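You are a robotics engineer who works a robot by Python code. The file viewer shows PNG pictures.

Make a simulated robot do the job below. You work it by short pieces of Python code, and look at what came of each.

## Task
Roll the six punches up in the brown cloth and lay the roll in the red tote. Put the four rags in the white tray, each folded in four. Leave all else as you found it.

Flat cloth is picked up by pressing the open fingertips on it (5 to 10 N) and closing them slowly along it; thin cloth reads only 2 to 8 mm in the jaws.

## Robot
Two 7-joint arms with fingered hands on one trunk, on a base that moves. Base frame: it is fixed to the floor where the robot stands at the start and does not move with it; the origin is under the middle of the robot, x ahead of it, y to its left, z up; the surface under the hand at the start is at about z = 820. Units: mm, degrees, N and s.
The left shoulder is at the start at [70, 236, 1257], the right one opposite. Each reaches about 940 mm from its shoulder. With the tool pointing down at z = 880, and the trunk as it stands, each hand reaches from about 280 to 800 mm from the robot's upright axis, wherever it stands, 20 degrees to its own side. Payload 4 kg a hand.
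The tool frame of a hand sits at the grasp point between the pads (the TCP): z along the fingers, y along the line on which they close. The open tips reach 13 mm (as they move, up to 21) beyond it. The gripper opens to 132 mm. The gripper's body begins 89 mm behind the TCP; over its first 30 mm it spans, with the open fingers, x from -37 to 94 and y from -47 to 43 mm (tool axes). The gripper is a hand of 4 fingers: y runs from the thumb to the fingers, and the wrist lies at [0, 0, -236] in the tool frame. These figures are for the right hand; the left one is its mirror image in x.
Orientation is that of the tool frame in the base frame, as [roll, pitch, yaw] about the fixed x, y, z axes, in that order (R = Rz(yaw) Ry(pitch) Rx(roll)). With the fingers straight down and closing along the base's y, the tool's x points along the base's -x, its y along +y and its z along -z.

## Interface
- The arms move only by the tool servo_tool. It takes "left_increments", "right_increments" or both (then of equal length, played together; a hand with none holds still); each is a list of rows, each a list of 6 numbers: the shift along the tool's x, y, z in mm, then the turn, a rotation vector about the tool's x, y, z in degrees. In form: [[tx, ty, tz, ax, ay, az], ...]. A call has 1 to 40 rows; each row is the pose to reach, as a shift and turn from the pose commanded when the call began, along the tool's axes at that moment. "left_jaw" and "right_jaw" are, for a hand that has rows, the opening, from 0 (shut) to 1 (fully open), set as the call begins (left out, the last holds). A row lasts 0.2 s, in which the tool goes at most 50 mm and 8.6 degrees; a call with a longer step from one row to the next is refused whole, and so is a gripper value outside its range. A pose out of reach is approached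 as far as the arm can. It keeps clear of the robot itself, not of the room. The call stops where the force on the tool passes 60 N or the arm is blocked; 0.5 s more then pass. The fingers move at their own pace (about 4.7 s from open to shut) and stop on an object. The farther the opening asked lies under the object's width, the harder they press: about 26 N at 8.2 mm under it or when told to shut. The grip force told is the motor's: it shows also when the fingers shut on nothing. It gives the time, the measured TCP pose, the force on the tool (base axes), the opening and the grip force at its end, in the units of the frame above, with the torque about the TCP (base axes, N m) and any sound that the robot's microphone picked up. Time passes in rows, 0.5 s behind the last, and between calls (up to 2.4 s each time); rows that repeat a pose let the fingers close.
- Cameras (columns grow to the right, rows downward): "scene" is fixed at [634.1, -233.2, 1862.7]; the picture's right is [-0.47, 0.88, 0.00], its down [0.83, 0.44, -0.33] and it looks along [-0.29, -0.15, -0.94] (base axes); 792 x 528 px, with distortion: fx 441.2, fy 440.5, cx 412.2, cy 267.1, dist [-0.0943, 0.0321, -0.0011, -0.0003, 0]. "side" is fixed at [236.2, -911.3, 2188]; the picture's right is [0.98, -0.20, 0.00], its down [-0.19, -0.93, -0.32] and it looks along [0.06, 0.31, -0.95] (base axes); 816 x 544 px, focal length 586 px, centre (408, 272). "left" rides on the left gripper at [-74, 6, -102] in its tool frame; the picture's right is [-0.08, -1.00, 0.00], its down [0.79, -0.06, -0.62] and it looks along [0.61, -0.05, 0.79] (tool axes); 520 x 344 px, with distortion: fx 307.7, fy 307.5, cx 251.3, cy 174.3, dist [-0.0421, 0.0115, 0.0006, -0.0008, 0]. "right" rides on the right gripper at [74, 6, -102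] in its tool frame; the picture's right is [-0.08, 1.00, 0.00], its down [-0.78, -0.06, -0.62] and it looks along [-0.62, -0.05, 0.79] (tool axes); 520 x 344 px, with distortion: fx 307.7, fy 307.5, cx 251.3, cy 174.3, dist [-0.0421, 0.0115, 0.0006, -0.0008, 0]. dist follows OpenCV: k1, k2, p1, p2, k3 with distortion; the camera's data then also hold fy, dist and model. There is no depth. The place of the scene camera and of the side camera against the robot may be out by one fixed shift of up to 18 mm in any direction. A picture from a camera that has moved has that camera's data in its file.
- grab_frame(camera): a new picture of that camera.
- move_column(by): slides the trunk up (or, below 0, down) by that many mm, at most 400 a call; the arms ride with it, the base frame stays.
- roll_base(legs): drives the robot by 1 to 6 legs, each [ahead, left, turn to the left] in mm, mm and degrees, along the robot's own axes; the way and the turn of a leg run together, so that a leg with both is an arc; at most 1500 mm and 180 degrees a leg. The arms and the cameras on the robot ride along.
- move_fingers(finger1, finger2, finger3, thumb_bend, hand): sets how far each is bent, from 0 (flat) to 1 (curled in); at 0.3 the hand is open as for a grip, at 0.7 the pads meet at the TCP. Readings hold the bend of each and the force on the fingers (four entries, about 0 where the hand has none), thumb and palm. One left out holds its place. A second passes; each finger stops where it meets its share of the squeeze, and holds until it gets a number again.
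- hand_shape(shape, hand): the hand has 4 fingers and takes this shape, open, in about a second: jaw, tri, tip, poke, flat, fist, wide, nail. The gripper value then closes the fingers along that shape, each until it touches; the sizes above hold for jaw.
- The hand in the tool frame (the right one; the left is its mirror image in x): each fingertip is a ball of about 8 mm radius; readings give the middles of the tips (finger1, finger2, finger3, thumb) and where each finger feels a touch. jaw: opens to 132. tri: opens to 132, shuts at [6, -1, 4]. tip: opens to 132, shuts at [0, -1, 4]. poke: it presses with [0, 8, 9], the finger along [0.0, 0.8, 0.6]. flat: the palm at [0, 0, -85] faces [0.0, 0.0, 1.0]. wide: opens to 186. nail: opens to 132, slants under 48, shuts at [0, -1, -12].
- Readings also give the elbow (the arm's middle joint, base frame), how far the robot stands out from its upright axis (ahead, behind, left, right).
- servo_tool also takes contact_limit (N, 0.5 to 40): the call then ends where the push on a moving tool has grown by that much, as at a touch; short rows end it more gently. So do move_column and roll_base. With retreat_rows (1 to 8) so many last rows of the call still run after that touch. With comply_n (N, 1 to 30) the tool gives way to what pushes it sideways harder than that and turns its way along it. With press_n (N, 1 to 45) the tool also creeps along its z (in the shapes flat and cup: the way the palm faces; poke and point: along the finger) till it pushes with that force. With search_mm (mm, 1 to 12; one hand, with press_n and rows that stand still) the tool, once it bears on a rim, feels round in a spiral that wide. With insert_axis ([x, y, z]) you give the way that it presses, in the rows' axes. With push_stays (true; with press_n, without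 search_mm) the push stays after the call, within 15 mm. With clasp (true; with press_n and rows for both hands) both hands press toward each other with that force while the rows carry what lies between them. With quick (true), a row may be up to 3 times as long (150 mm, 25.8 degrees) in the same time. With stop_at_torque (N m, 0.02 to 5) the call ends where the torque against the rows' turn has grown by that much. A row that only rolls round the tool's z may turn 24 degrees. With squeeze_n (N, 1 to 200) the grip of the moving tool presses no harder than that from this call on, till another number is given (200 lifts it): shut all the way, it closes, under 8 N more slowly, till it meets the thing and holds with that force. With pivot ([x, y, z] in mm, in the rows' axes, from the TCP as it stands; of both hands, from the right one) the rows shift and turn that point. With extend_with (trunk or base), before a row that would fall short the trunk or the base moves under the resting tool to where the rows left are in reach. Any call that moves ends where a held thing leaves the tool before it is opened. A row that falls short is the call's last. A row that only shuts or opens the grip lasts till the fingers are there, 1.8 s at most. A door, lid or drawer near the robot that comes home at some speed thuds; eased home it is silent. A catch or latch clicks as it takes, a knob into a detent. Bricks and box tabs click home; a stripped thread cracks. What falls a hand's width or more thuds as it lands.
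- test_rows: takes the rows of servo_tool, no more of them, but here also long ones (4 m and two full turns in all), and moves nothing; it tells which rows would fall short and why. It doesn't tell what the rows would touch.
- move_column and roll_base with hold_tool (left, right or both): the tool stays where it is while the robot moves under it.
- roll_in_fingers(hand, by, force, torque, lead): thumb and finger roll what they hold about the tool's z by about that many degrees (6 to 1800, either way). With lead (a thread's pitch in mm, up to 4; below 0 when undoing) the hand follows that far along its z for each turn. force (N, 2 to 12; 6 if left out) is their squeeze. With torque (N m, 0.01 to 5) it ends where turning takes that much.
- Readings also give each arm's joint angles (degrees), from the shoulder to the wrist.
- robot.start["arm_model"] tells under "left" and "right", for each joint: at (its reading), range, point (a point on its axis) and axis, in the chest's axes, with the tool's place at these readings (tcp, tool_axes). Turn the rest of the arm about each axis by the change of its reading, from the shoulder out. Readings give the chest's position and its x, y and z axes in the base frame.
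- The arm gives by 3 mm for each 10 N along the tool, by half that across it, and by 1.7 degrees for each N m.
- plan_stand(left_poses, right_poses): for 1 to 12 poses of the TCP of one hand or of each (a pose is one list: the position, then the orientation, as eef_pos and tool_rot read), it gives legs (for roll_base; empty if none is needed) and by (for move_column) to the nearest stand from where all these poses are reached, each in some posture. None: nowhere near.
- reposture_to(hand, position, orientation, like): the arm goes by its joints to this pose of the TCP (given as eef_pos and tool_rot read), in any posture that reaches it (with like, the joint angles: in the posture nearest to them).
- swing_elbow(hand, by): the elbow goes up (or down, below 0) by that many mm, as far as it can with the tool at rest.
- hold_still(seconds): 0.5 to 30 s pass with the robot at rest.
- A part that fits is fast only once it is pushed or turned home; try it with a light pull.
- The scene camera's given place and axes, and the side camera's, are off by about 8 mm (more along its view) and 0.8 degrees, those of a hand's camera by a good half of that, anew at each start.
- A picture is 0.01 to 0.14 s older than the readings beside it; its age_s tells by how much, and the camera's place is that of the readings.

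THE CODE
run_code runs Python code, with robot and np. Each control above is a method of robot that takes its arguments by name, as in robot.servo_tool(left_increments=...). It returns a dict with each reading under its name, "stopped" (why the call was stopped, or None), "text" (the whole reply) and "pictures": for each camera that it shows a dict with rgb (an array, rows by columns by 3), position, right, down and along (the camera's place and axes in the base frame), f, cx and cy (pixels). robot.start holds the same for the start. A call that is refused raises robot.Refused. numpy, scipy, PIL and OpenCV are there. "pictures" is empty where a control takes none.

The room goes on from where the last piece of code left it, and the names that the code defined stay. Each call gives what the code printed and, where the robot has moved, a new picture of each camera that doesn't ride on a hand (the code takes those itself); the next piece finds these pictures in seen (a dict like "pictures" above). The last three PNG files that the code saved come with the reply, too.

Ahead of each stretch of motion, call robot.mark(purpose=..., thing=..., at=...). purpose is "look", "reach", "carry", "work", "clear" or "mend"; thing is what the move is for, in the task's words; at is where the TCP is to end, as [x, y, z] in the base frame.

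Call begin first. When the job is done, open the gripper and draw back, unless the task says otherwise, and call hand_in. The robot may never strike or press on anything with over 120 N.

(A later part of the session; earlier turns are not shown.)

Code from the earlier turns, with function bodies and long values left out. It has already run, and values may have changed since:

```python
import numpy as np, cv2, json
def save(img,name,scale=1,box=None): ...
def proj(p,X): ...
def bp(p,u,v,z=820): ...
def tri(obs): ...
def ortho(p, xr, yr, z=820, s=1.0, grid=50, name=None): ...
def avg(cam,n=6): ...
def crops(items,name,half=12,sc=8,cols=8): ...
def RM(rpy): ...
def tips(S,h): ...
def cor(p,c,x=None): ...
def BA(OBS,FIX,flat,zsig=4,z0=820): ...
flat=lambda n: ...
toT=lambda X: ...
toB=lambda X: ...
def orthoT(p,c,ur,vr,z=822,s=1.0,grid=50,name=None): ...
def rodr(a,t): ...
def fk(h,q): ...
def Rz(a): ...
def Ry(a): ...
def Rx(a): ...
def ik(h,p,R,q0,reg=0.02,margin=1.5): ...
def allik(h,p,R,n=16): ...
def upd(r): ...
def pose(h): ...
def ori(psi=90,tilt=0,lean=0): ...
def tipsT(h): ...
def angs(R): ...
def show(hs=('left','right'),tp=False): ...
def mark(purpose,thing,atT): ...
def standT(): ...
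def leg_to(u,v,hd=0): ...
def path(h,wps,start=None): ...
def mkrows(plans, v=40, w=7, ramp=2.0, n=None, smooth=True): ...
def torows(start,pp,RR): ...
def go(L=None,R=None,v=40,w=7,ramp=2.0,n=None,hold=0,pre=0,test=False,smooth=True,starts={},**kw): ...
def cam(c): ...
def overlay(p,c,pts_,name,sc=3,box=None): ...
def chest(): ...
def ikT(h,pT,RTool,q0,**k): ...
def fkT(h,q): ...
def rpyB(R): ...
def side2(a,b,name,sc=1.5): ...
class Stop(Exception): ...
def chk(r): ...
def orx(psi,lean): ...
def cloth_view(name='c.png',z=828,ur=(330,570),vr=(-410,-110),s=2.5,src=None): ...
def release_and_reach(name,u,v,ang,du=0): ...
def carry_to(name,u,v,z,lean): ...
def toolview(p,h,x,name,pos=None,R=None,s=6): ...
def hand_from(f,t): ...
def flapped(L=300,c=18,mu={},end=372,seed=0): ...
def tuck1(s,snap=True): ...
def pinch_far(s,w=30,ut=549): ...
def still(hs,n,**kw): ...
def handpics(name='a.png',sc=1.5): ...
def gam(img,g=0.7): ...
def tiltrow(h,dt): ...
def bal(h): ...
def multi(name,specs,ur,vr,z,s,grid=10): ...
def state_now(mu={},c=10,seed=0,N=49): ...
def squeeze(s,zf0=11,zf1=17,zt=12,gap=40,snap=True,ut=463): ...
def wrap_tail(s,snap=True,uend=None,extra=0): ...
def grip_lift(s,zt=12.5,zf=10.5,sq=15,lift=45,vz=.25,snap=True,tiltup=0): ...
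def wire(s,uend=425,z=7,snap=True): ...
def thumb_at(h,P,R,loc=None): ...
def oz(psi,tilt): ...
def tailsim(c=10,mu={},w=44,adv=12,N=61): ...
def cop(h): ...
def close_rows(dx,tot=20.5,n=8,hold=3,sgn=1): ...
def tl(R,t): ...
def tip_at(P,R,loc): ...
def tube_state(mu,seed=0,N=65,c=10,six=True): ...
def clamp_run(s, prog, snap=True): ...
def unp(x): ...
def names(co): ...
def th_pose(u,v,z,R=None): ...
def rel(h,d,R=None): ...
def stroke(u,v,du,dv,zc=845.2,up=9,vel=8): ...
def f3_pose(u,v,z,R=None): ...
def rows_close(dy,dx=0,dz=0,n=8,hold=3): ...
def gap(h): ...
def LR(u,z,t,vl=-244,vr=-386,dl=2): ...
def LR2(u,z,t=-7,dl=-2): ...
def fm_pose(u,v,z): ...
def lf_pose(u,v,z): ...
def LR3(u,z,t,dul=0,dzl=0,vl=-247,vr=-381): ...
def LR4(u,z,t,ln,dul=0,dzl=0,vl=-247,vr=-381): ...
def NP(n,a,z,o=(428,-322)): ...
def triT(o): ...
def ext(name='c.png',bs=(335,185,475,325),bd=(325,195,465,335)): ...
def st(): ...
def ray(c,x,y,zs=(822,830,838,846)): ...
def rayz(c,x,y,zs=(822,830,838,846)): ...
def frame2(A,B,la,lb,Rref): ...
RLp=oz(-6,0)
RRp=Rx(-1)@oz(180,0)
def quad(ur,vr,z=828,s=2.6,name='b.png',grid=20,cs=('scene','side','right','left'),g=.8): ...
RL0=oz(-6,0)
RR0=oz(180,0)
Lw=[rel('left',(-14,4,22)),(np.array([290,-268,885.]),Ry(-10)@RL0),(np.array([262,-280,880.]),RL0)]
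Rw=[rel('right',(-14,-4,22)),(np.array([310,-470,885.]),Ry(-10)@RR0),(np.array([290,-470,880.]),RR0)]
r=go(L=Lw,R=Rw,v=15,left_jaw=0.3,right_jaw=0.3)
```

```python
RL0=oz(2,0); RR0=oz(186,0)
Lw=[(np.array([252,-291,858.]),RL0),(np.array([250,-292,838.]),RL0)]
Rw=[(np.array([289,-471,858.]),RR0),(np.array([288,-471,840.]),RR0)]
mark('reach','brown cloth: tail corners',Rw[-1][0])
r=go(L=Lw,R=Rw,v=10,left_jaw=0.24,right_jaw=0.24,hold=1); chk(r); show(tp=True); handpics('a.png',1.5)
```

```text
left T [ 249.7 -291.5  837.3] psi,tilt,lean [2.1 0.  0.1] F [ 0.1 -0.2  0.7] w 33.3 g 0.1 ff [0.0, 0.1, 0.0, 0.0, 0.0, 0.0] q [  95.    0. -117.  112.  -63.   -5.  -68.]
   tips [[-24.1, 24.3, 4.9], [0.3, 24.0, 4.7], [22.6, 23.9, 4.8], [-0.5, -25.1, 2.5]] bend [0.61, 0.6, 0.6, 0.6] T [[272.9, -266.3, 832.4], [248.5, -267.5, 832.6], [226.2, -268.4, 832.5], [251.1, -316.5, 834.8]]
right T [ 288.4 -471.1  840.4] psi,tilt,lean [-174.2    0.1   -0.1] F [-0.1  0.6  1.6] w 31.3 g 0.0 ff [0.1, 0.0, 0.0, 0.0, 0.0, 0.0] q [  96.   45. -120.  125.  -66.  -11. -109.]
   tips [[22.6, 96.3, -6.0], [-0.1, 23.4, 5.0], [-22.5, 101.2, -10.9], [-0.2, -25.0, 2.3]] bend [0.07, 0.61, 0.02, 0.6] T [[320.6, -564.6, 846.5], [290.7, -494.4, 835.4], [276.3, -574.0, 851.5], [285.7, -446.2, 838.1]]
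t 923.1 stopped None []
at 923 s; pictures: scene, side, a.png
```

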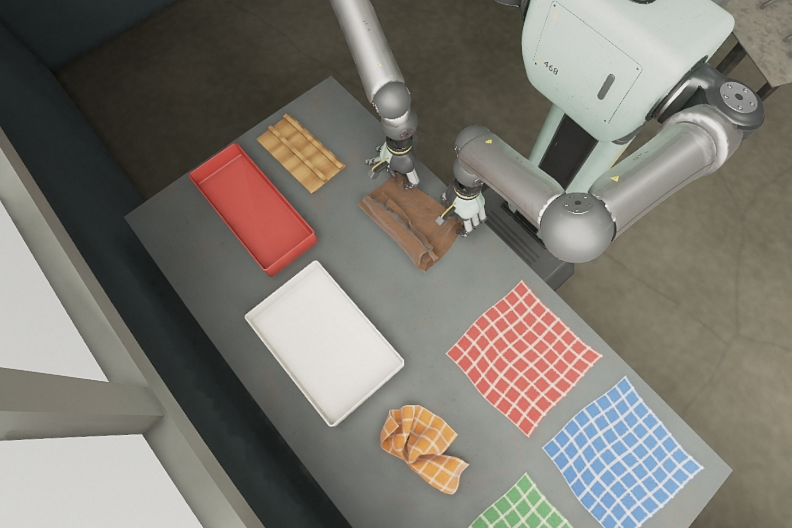

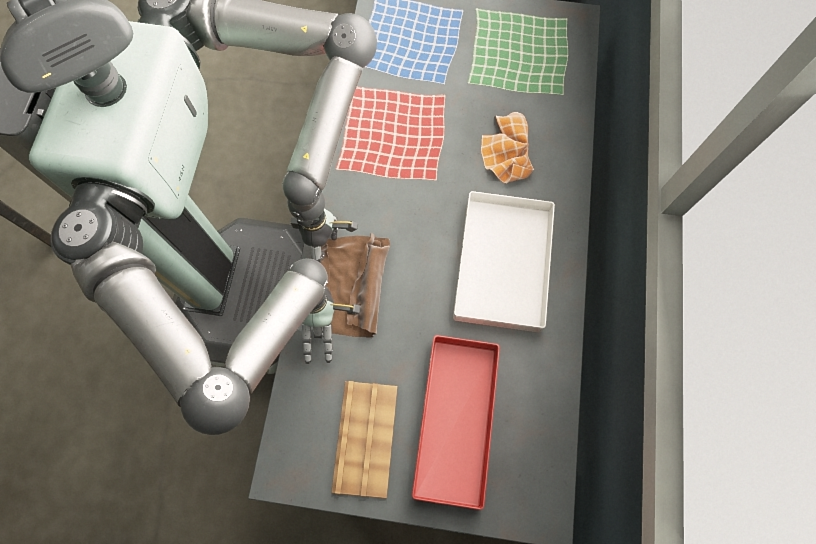

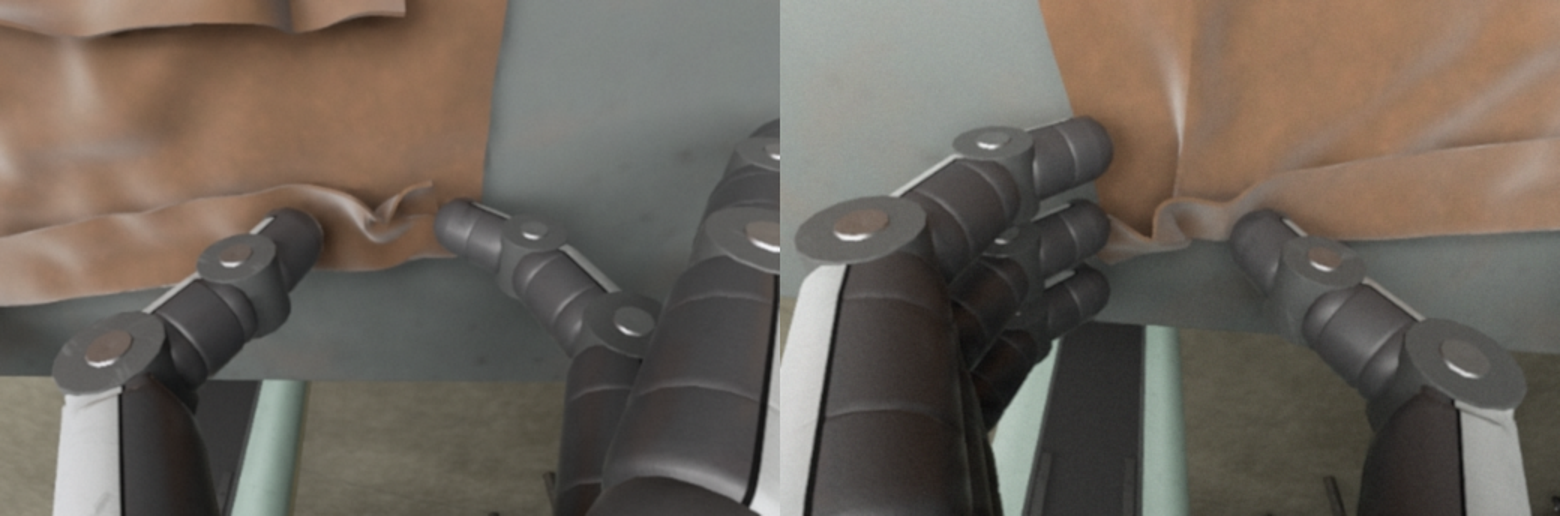

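```python
mark('work','brown cloth: pinch the tail corners',[288,-471,837])
r=go(L=[rel('left',(2,0,-2.2))],R=[rel('right',(0,0,-3.5))],n=2,hold=9,left_jaw=0,right_jaw=0,squeeze_n=12); chk(r); show(tp=True); st(); handpics('a.png',1.5)
```

```text
left T [ 251.5 -292.1  835.8] psi,tilt,lean [2.1 0.  0.1] F [-0.1 -0.5  2.1] w 0.0 g 12.0 ff [0.1, 0.0, 0.1, 0.0, 0.1, 0.0] q [  95.    0. -117.  112.  -63.   -4.  -69.]
   tips [[-22.8, -6.9, 2.0], [0.2, 8.0, 7.1], [23.5, -6.0, 2.6], [-0.6, -8.9, 4.9]] bend [0.76, 0.69, 0.76, 0.7] T [[274.5, -298.1, 833.8], [251.0, -284.1, 828.7], [228.2, -298.9, 833.2], [252.4, -300.9, 830.9]]
right T [ 288.3 -471.4  837.1] psi,tilt,lean [-174.2    0.     0. ] F [0.2 0.4 4.3] w 0.0 g 11.9 ff [0.1, 0.0, 0.0, 0.0, 0.0, 0.1] q [  97.   44. -122.  125.  -65.  -11. -109.]
   tips [[23.3, 86.8, 0.0], [-0.1, 4.9, 6.3], [-22.8, 85.9, -0.2], [-0.5, -12.7, 4.5]] bend [0.17, 0.71, 0.19, 0.7] T [[320.3, -555.4, 837.1], [288.7, -476.3, 830.8], [274.3, -559.2, 837.3], [286.5, -458.8, 832.6]]
t 925.8 stopped None []
R [ 288. -471.  837.] [0.2 0.4 4.3] 17.7 | L [-0.1 -0.5  2.1] 17.1 12.0 [[275.0, 834.0], [251.0, 829.0], [228.0, 833.0], [252.0, 831.0]]
at 926 s; pictures: scene, side, a.png
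```

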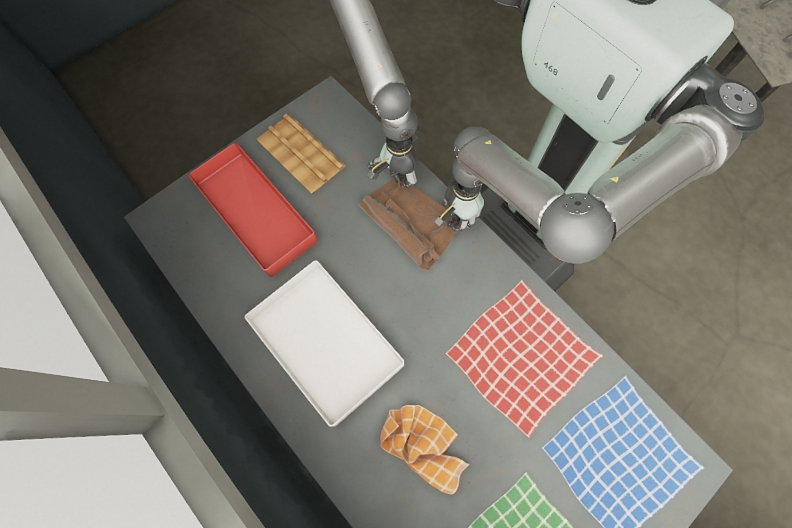

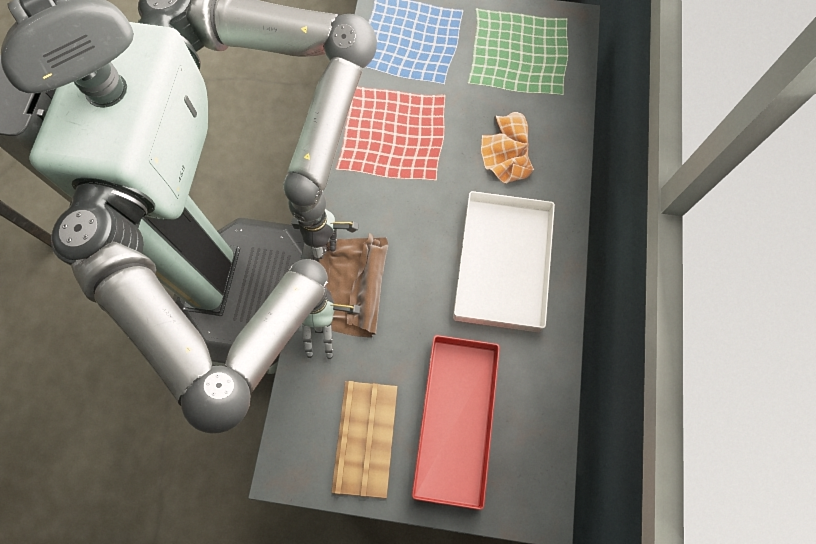

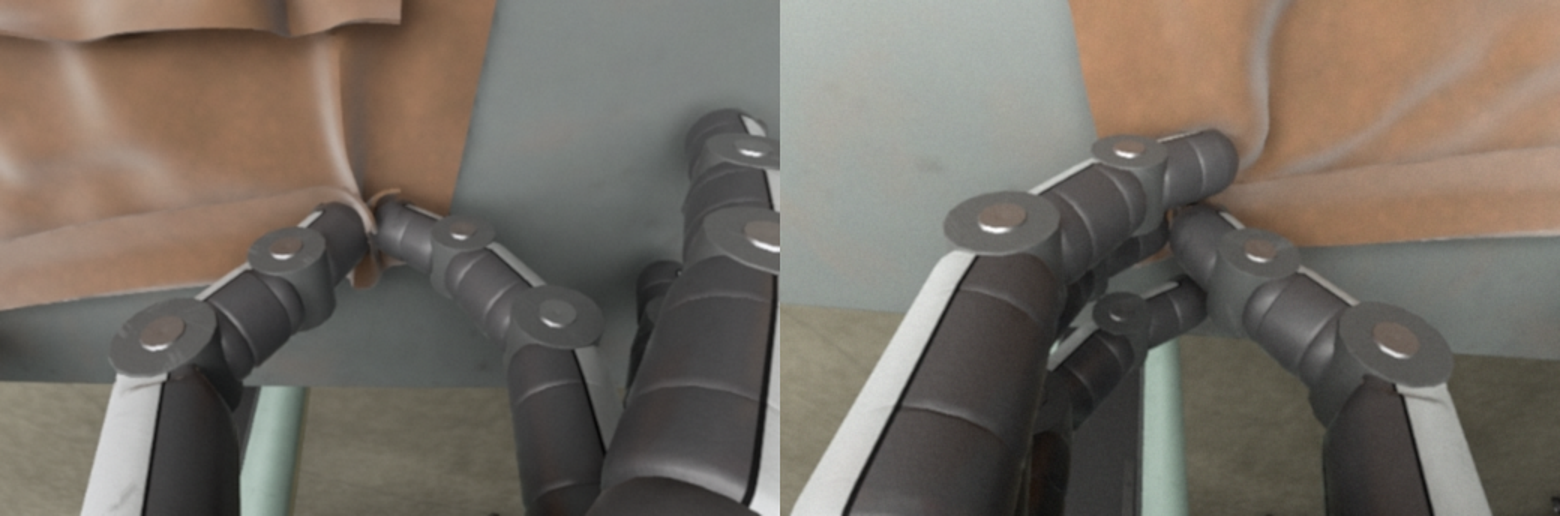

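```python
Lw=[rel('left',(1,0,14)),(np.array([268,-292,880.]),RL0)]
Rw=[rel('right',(0,0,14)),(np.array([296,-468,880.]),RR0)]
mark('work','brown cloth: wrap the tail over the roll',[440,-465,850])
r=go(L=Lw,R=Rw,v=10,squeeze_n=14,left_jaw=0,right_jaw=0); chk(r); show(); st(); handpics('a.png',1.5); ext('c.png',bs=(340,150,500,310),bd=(280,200,440,360))
```

```text
left T [ 268.5 -291.9  879.4] psi,tilt,lean [2.1 0.  0.2] F [-0.4 -0.   0.5] w 0.0 g 14.4 ff [0.0, 0.0, 0.1, 0.1, 0.1, 0.0] q [ 100.    2. -113.  113.  -66.    1.  -69.]
right T [ 296.1 -467.2  879.5] psi,tilt,lean [-174.2    0.1   -0.1] F [0.1 0.6 1.2] w 0.0 g 13.8 ff [0.0, 0.0, 0.0, 0.1, 0.0, 0.1] q [ 102.   45. -119.  127.  -69.   -6. -107.]
t 927.6 stopped None []
R [ 296. -467.  880.] [0.1 0.6 1.2] 17.7 | L [-0.4 -0.   0.5] 16.7 14.4 [[292.0, 878.0], [268.0, 873.0], [245.0, 878.0], [269.0, 875.0]]
at 931 s; pictures: scene, side, a.png, c.png
```

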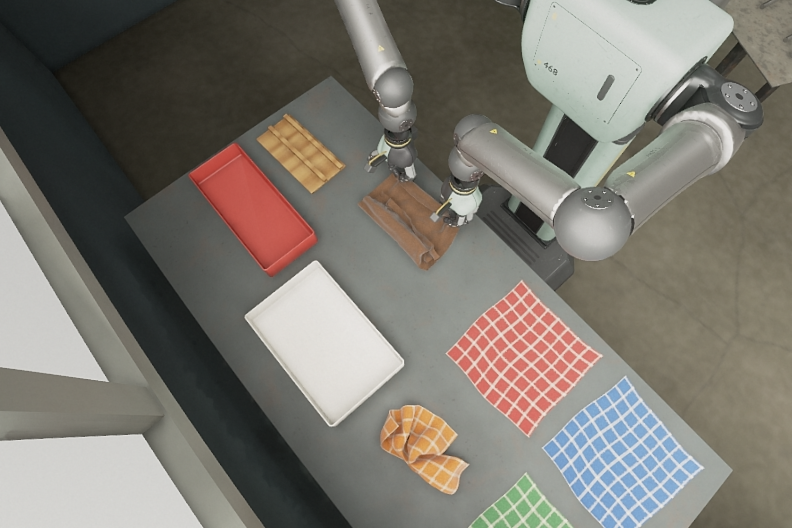

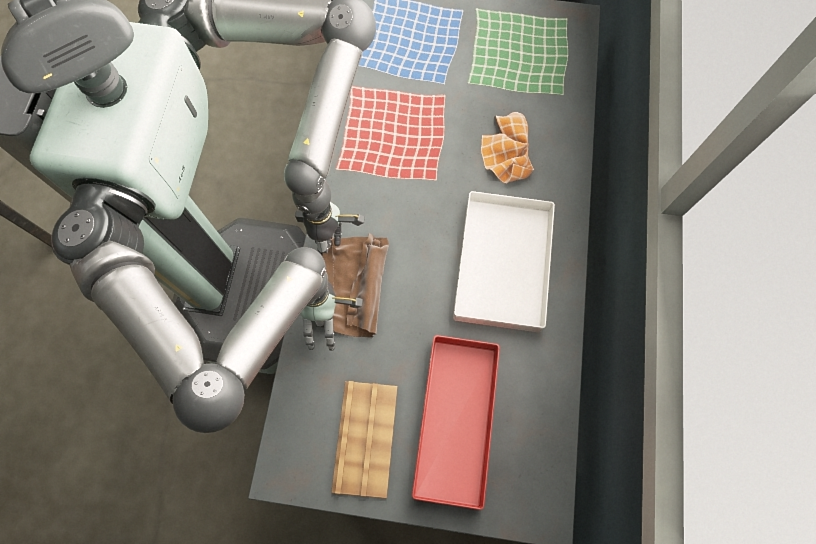

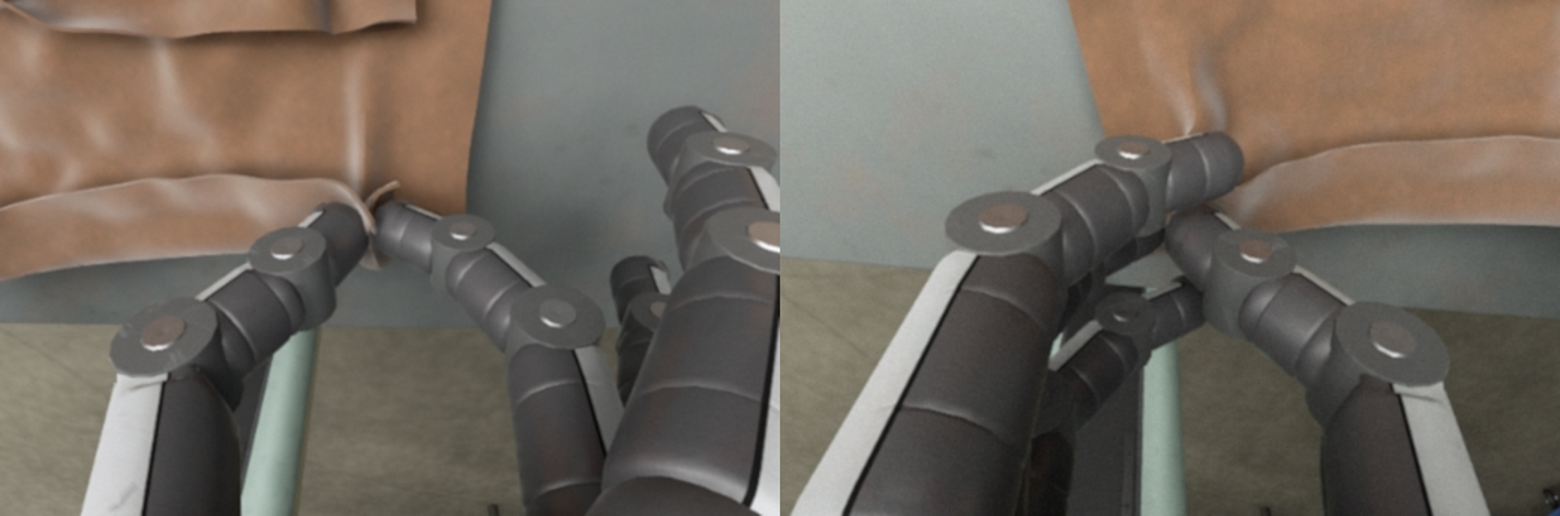

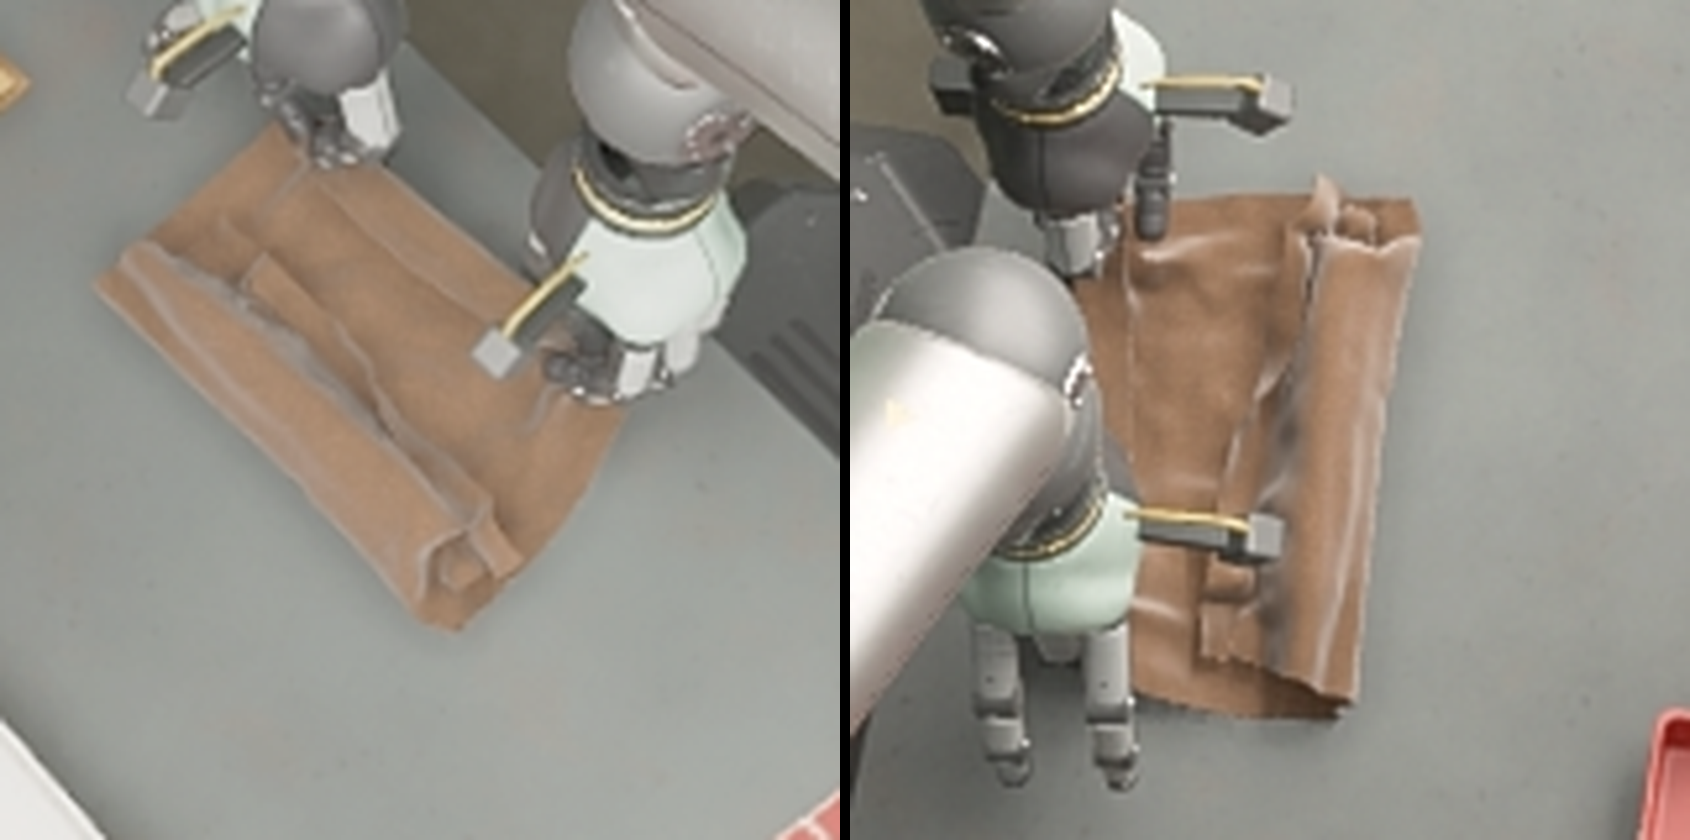

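```python
RL1=oz(2,0); RR1=oz(183,0)
Lw=[(np.array([315,-292,918.]),Ry(4)@RL1),(np.array([380,-290,932.]),Ry(9)@RL1),(np.array([432,-289,902.]),Ry(13)@RL1),(np.array([452,-288,864.]),Ry(15)@RL1)]
Rw=[(np.array([330,-467,905.]),Ry(4)@RR1),(np.array([385,-466,916.]),Ry(9)@RR1),(np.array([427,-465,892.]),Ry(13)@RR1),(np.array([443,-464,864.]),Ry(15)@RR1)]
r=go(L=Lw,R=Rw,v=14,test=True)
if 'every row' in r['text']:
    r=go(L=Lw,R=Rw,v=14,hold=1); chk(r); show(); st(); handpics('a.png',1.5); quad((320,500),(-530,-220),z=835,s=2.6)
```

```text
19 rows: every row is in reach
left fingertips at the last pose, as now bent (base frame): [[347.0, -438.0, 857.0], [329.0, -416.0, 857.0], [304.0, -424.0, 868.0], [325.0, -431.0, 861.0]]
right fingertips at the last pose, as now bent (base frame): [[258.0, -666.0, 854.0], [257.0, -590.0, 859.0], [216.0, -654.0, 867.0], [262.0, -574.0, 861.0]]
left T [ 452.6 -289.6  864. ] psi,tilt,lean [ 1.7 14.7 -0.4] F [-0.4  0.1  0.6] w 0.0 g 14.0 ff [0.1, 0.0, 0.0, 0.0, 0.1, 0.0] q [  96.  -11. -129.   53.  -66.   41. -112.]
right T [ 443.2 -463.9  864. ] psi,tilt,lean [-176.6   14.5   -0.3] F [-0.2  0.9  1.6] w 0.0 g 13.7 ff [0.0, 0.0, 0.0, 0.0, 0.0, 0.1] q [  99.   22. -125.   77.  -70.   26. -131.]
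t 938.7 stopped None []
R [ 443. -464.  864.] [-0.2  0.9  1.6] 17.7 | L [-0.4  0.1  0.6] 16.7 14.0 [[475.0, 857.0], [450.0, 858.0], [429.0, 868.0], [452.0, 860.0]]
at 939 s; pictures: scene, side, a.png, b.png
```

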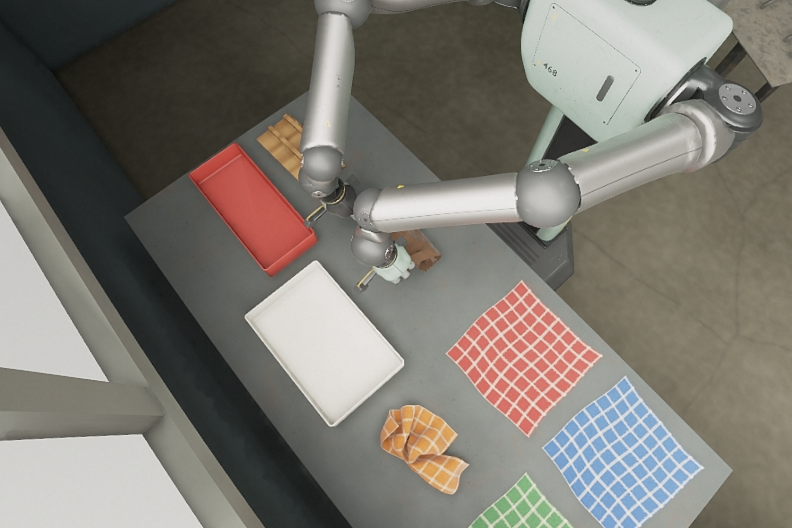

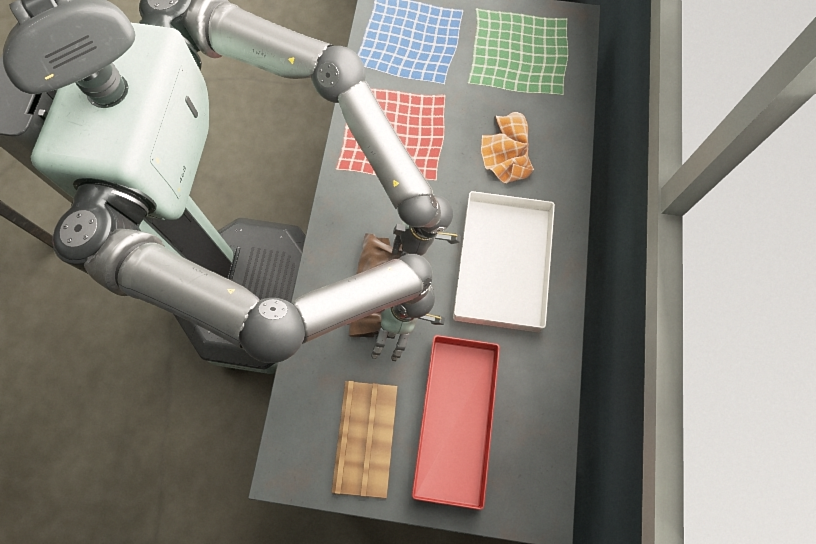

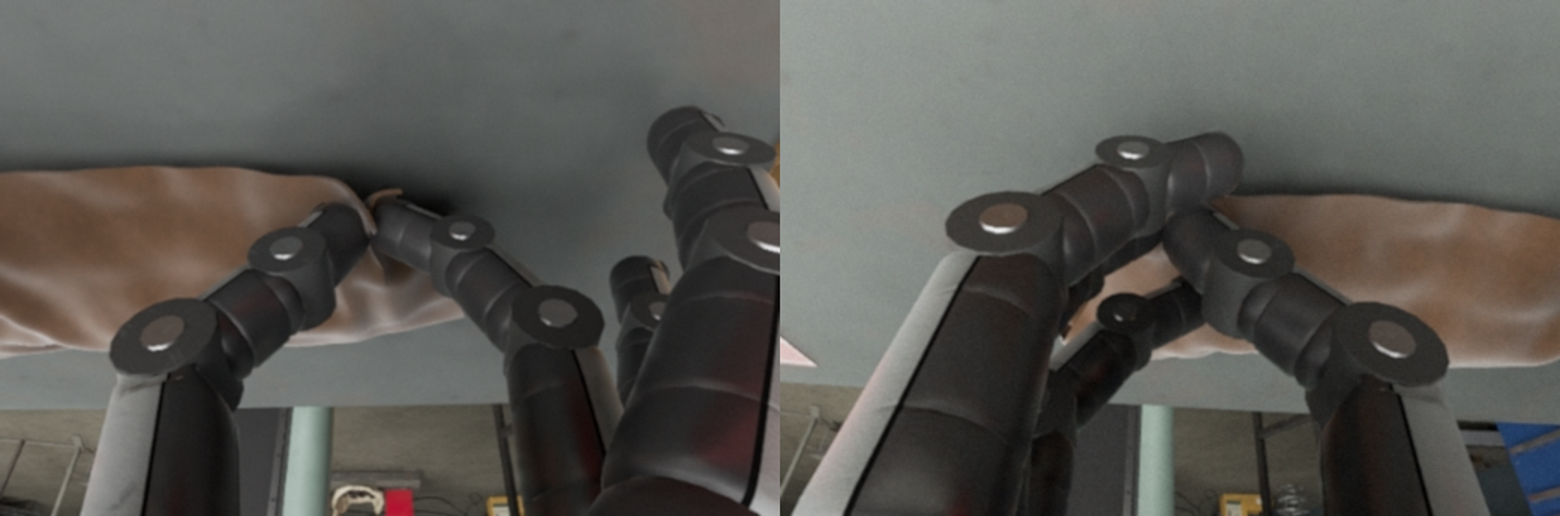

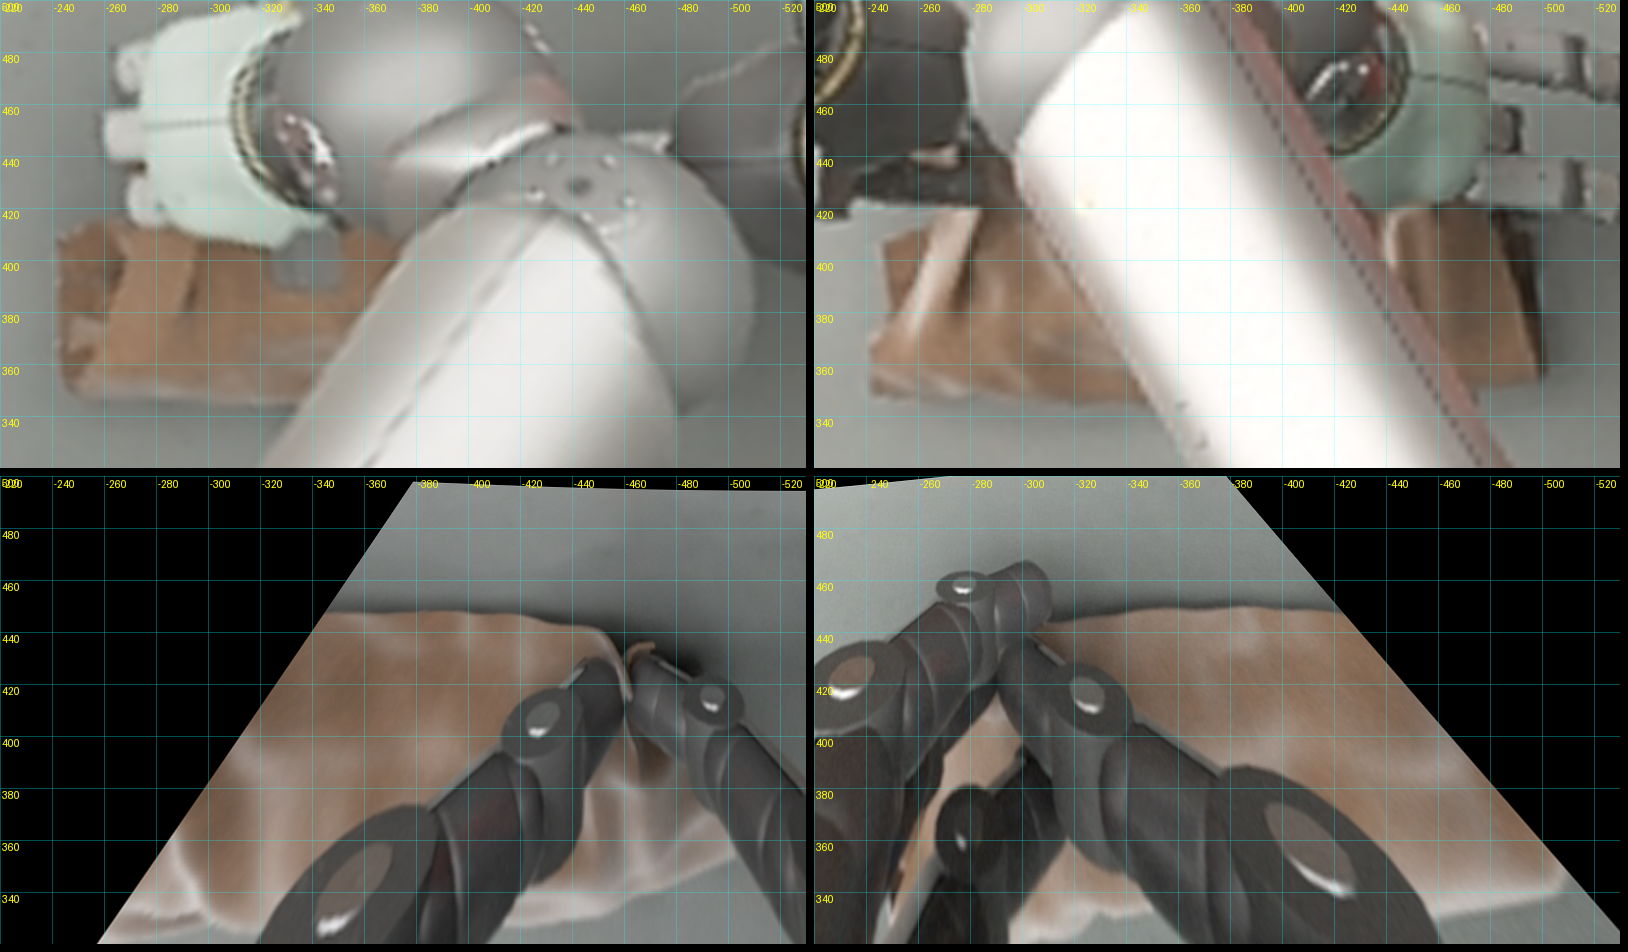

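```python
Lw=[(np.array([468,-286,853.]),Ry(13)@RL1),(np.array([478,-284,845.]),Ry(10)@RL1)]
Rw=[(np.array([460,-465,853.]),Ry(13)@RR1),(np.array([470,-466,846.]),Ry(10)@RR1)]
r=go(L=Lw,R=Rw,v=8,hold=1); chk(r); show(); st(); handpics('a.png',1.5); quad((320,500),(-530,-220),z=835,s=2.6)
```

```text
left T [ 478.1 -282.8  845.5] psi,tilt,lean [ 2.1 10.4  0.2] F [-0.9 -0.7  0.9] w 0.0 g 13.7 ff [0.0, 0.1, 0.1, 0.0, 0.0, 0.0] q [  94.  -12. -131.   50.  -63.   38. -112.]
right T [ 469.5 -465.3  845.9] psi,tilt,lean [-177.    10.2    0.2] F [-0.8  1.2  1.8] w 0.0 g 14.1 ff [0.1, 0.0, 0.0, 0.0, 0.0, 0.0] q [  97.   22. -125.   74.  -66.   23. -132.]
t 941.1 stopped None []
R [ 469. -465.  846.] [-0.8  1.2  1.8] 17.7 | L [-0.9 -0.7  0.9] 17.9 13.7 [[501.0, 840.0], [476.0, 837.0], [455.0, 848.0], [478.0, 842.0]]
at 941 s; pictures: scene, side, a.png, b.png
```

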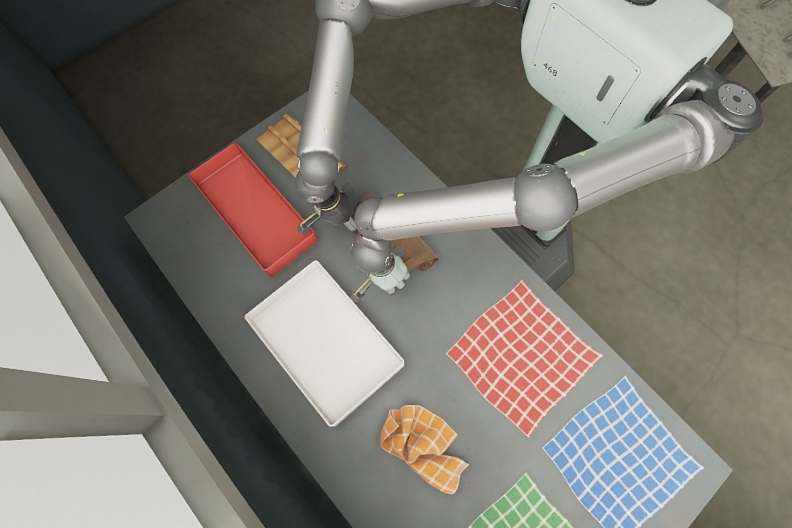

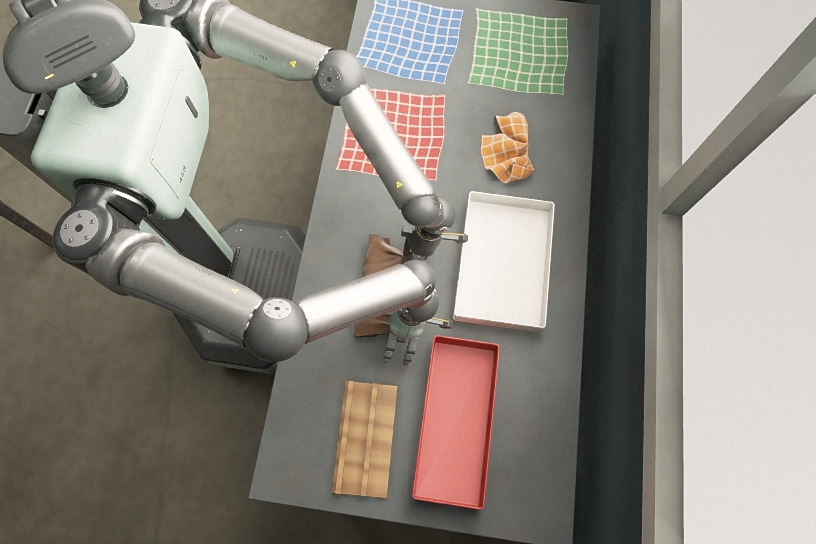

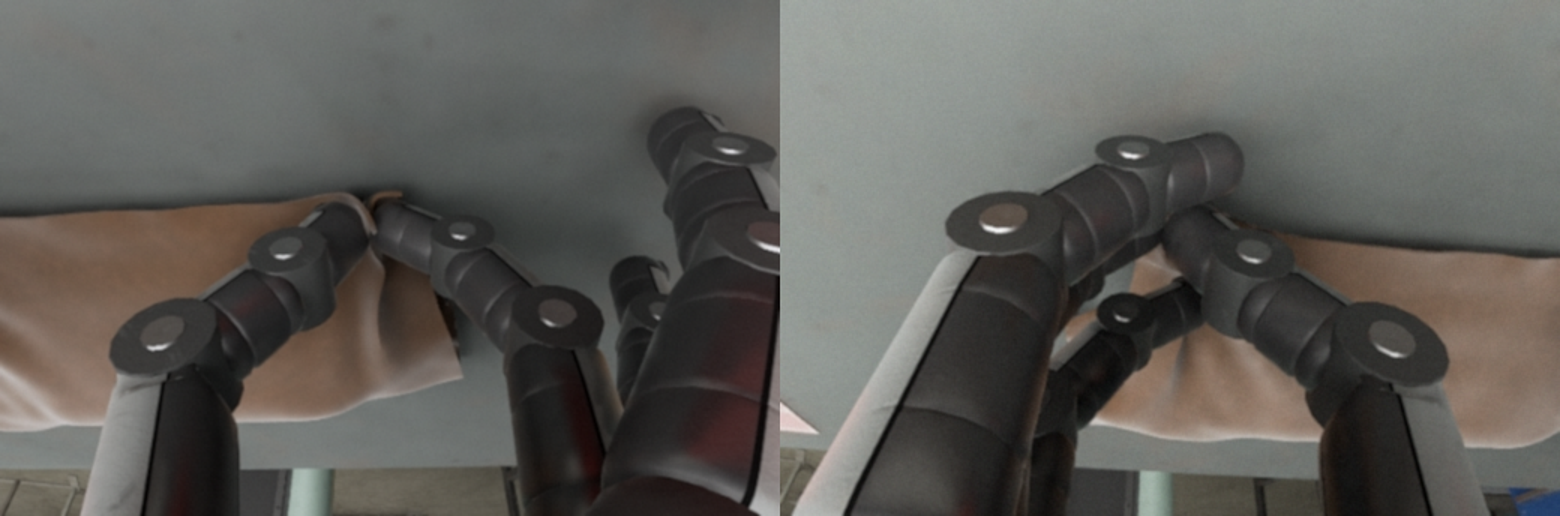

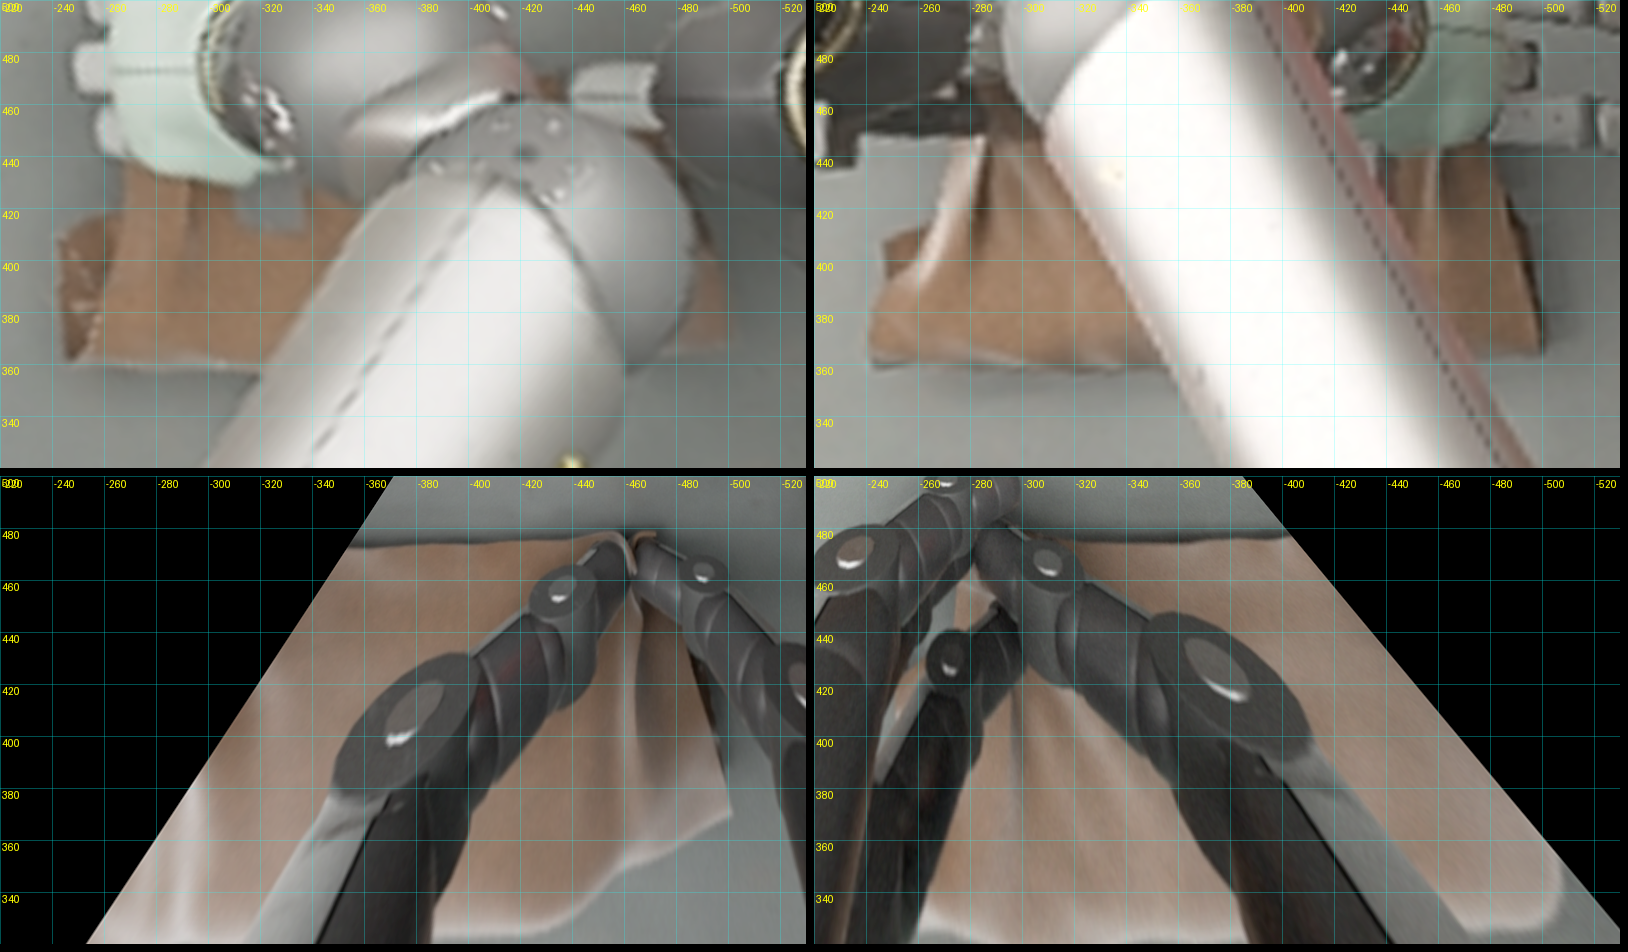

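```python
Lw=[(np.array([472,-279,839.]),Ry(5)@RL1),(np.array([466,-277,836.]),RL1)]
Rw=[(np.array([464,-463,840.]),Ry(5)@RR1),(np.array([459,-462,838.]),RR1)]
r=go(L=Lw,R=Rw,v=8); chk(r); st()
mark('clear','brown cloth: let go of the tail',[459,-476,905])
r=go(L=[rel('left',(0,5,0)),rel('left',(0,12,0))],R=[rel('right',(0,-5,0)),rel('right',(0,-12,0))],n=6,left_jaw=0.24,right_jaw=0.24,hold=1); chk(r); st()
Lw=[rel('left',(2,3,30)),(np.array([450,-235,915.]),oz(30,0))]
Rw=[rel('right',(2,-3,30)),(np.array([445,-505,915.]),oz(152,0))]
r=go(L=Lw,R=Rw,v=20,left_jaw=0.5,right_jaw=0.5); chk(r); show(); handpics('a.png',1.5); quad((320,500),(-530,-220),z=830,s=2.6)
```

```text
R [ 459. -462.  838.] [0.1 0.9 1.6] 17.7 | L [-0.1 -0.8  0.5] 16.7 14.4 [[489.0, 834.0], [465.0, 827.0], [442.0, 834.0], [467.0, 832.0]]
R [ 459. -474.  838.] [-0.1  0.8  1.5] 50.8 | L [-0.2 -0.2  0.5] 49.6 0.1 [[488.0, 830.0], [465.0, 831.0], [442.0, 829.0], [467.0, 832.0]]
left T [ 449.4 -235.3  915.3] psi,tilt,lean [30.  -0.   0.1] F [-0.1 -0.3  0.5] w 64.9 g 0.0 ff [0.0, 0.0, 0.0, 0.1, 0.0, 0.0] q [ 102.    9. -114.   85.  -69.   14.  -74.]
right T [ 444.9 -504.7  915.4] psi,tilt,lean [152.1  -0.2  -0. ] F [-0.   0.7  1.4] w 64.6 g 0.0 ff [0.0, 0.1, 0.0, 0.0, 0.0, 0.1] q [ 105.   39. -118.   98.  -70.    9.  -95.]
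t 946.8 stopped None []
at 947 s; pictures: scene, side, a.png, b.png
```

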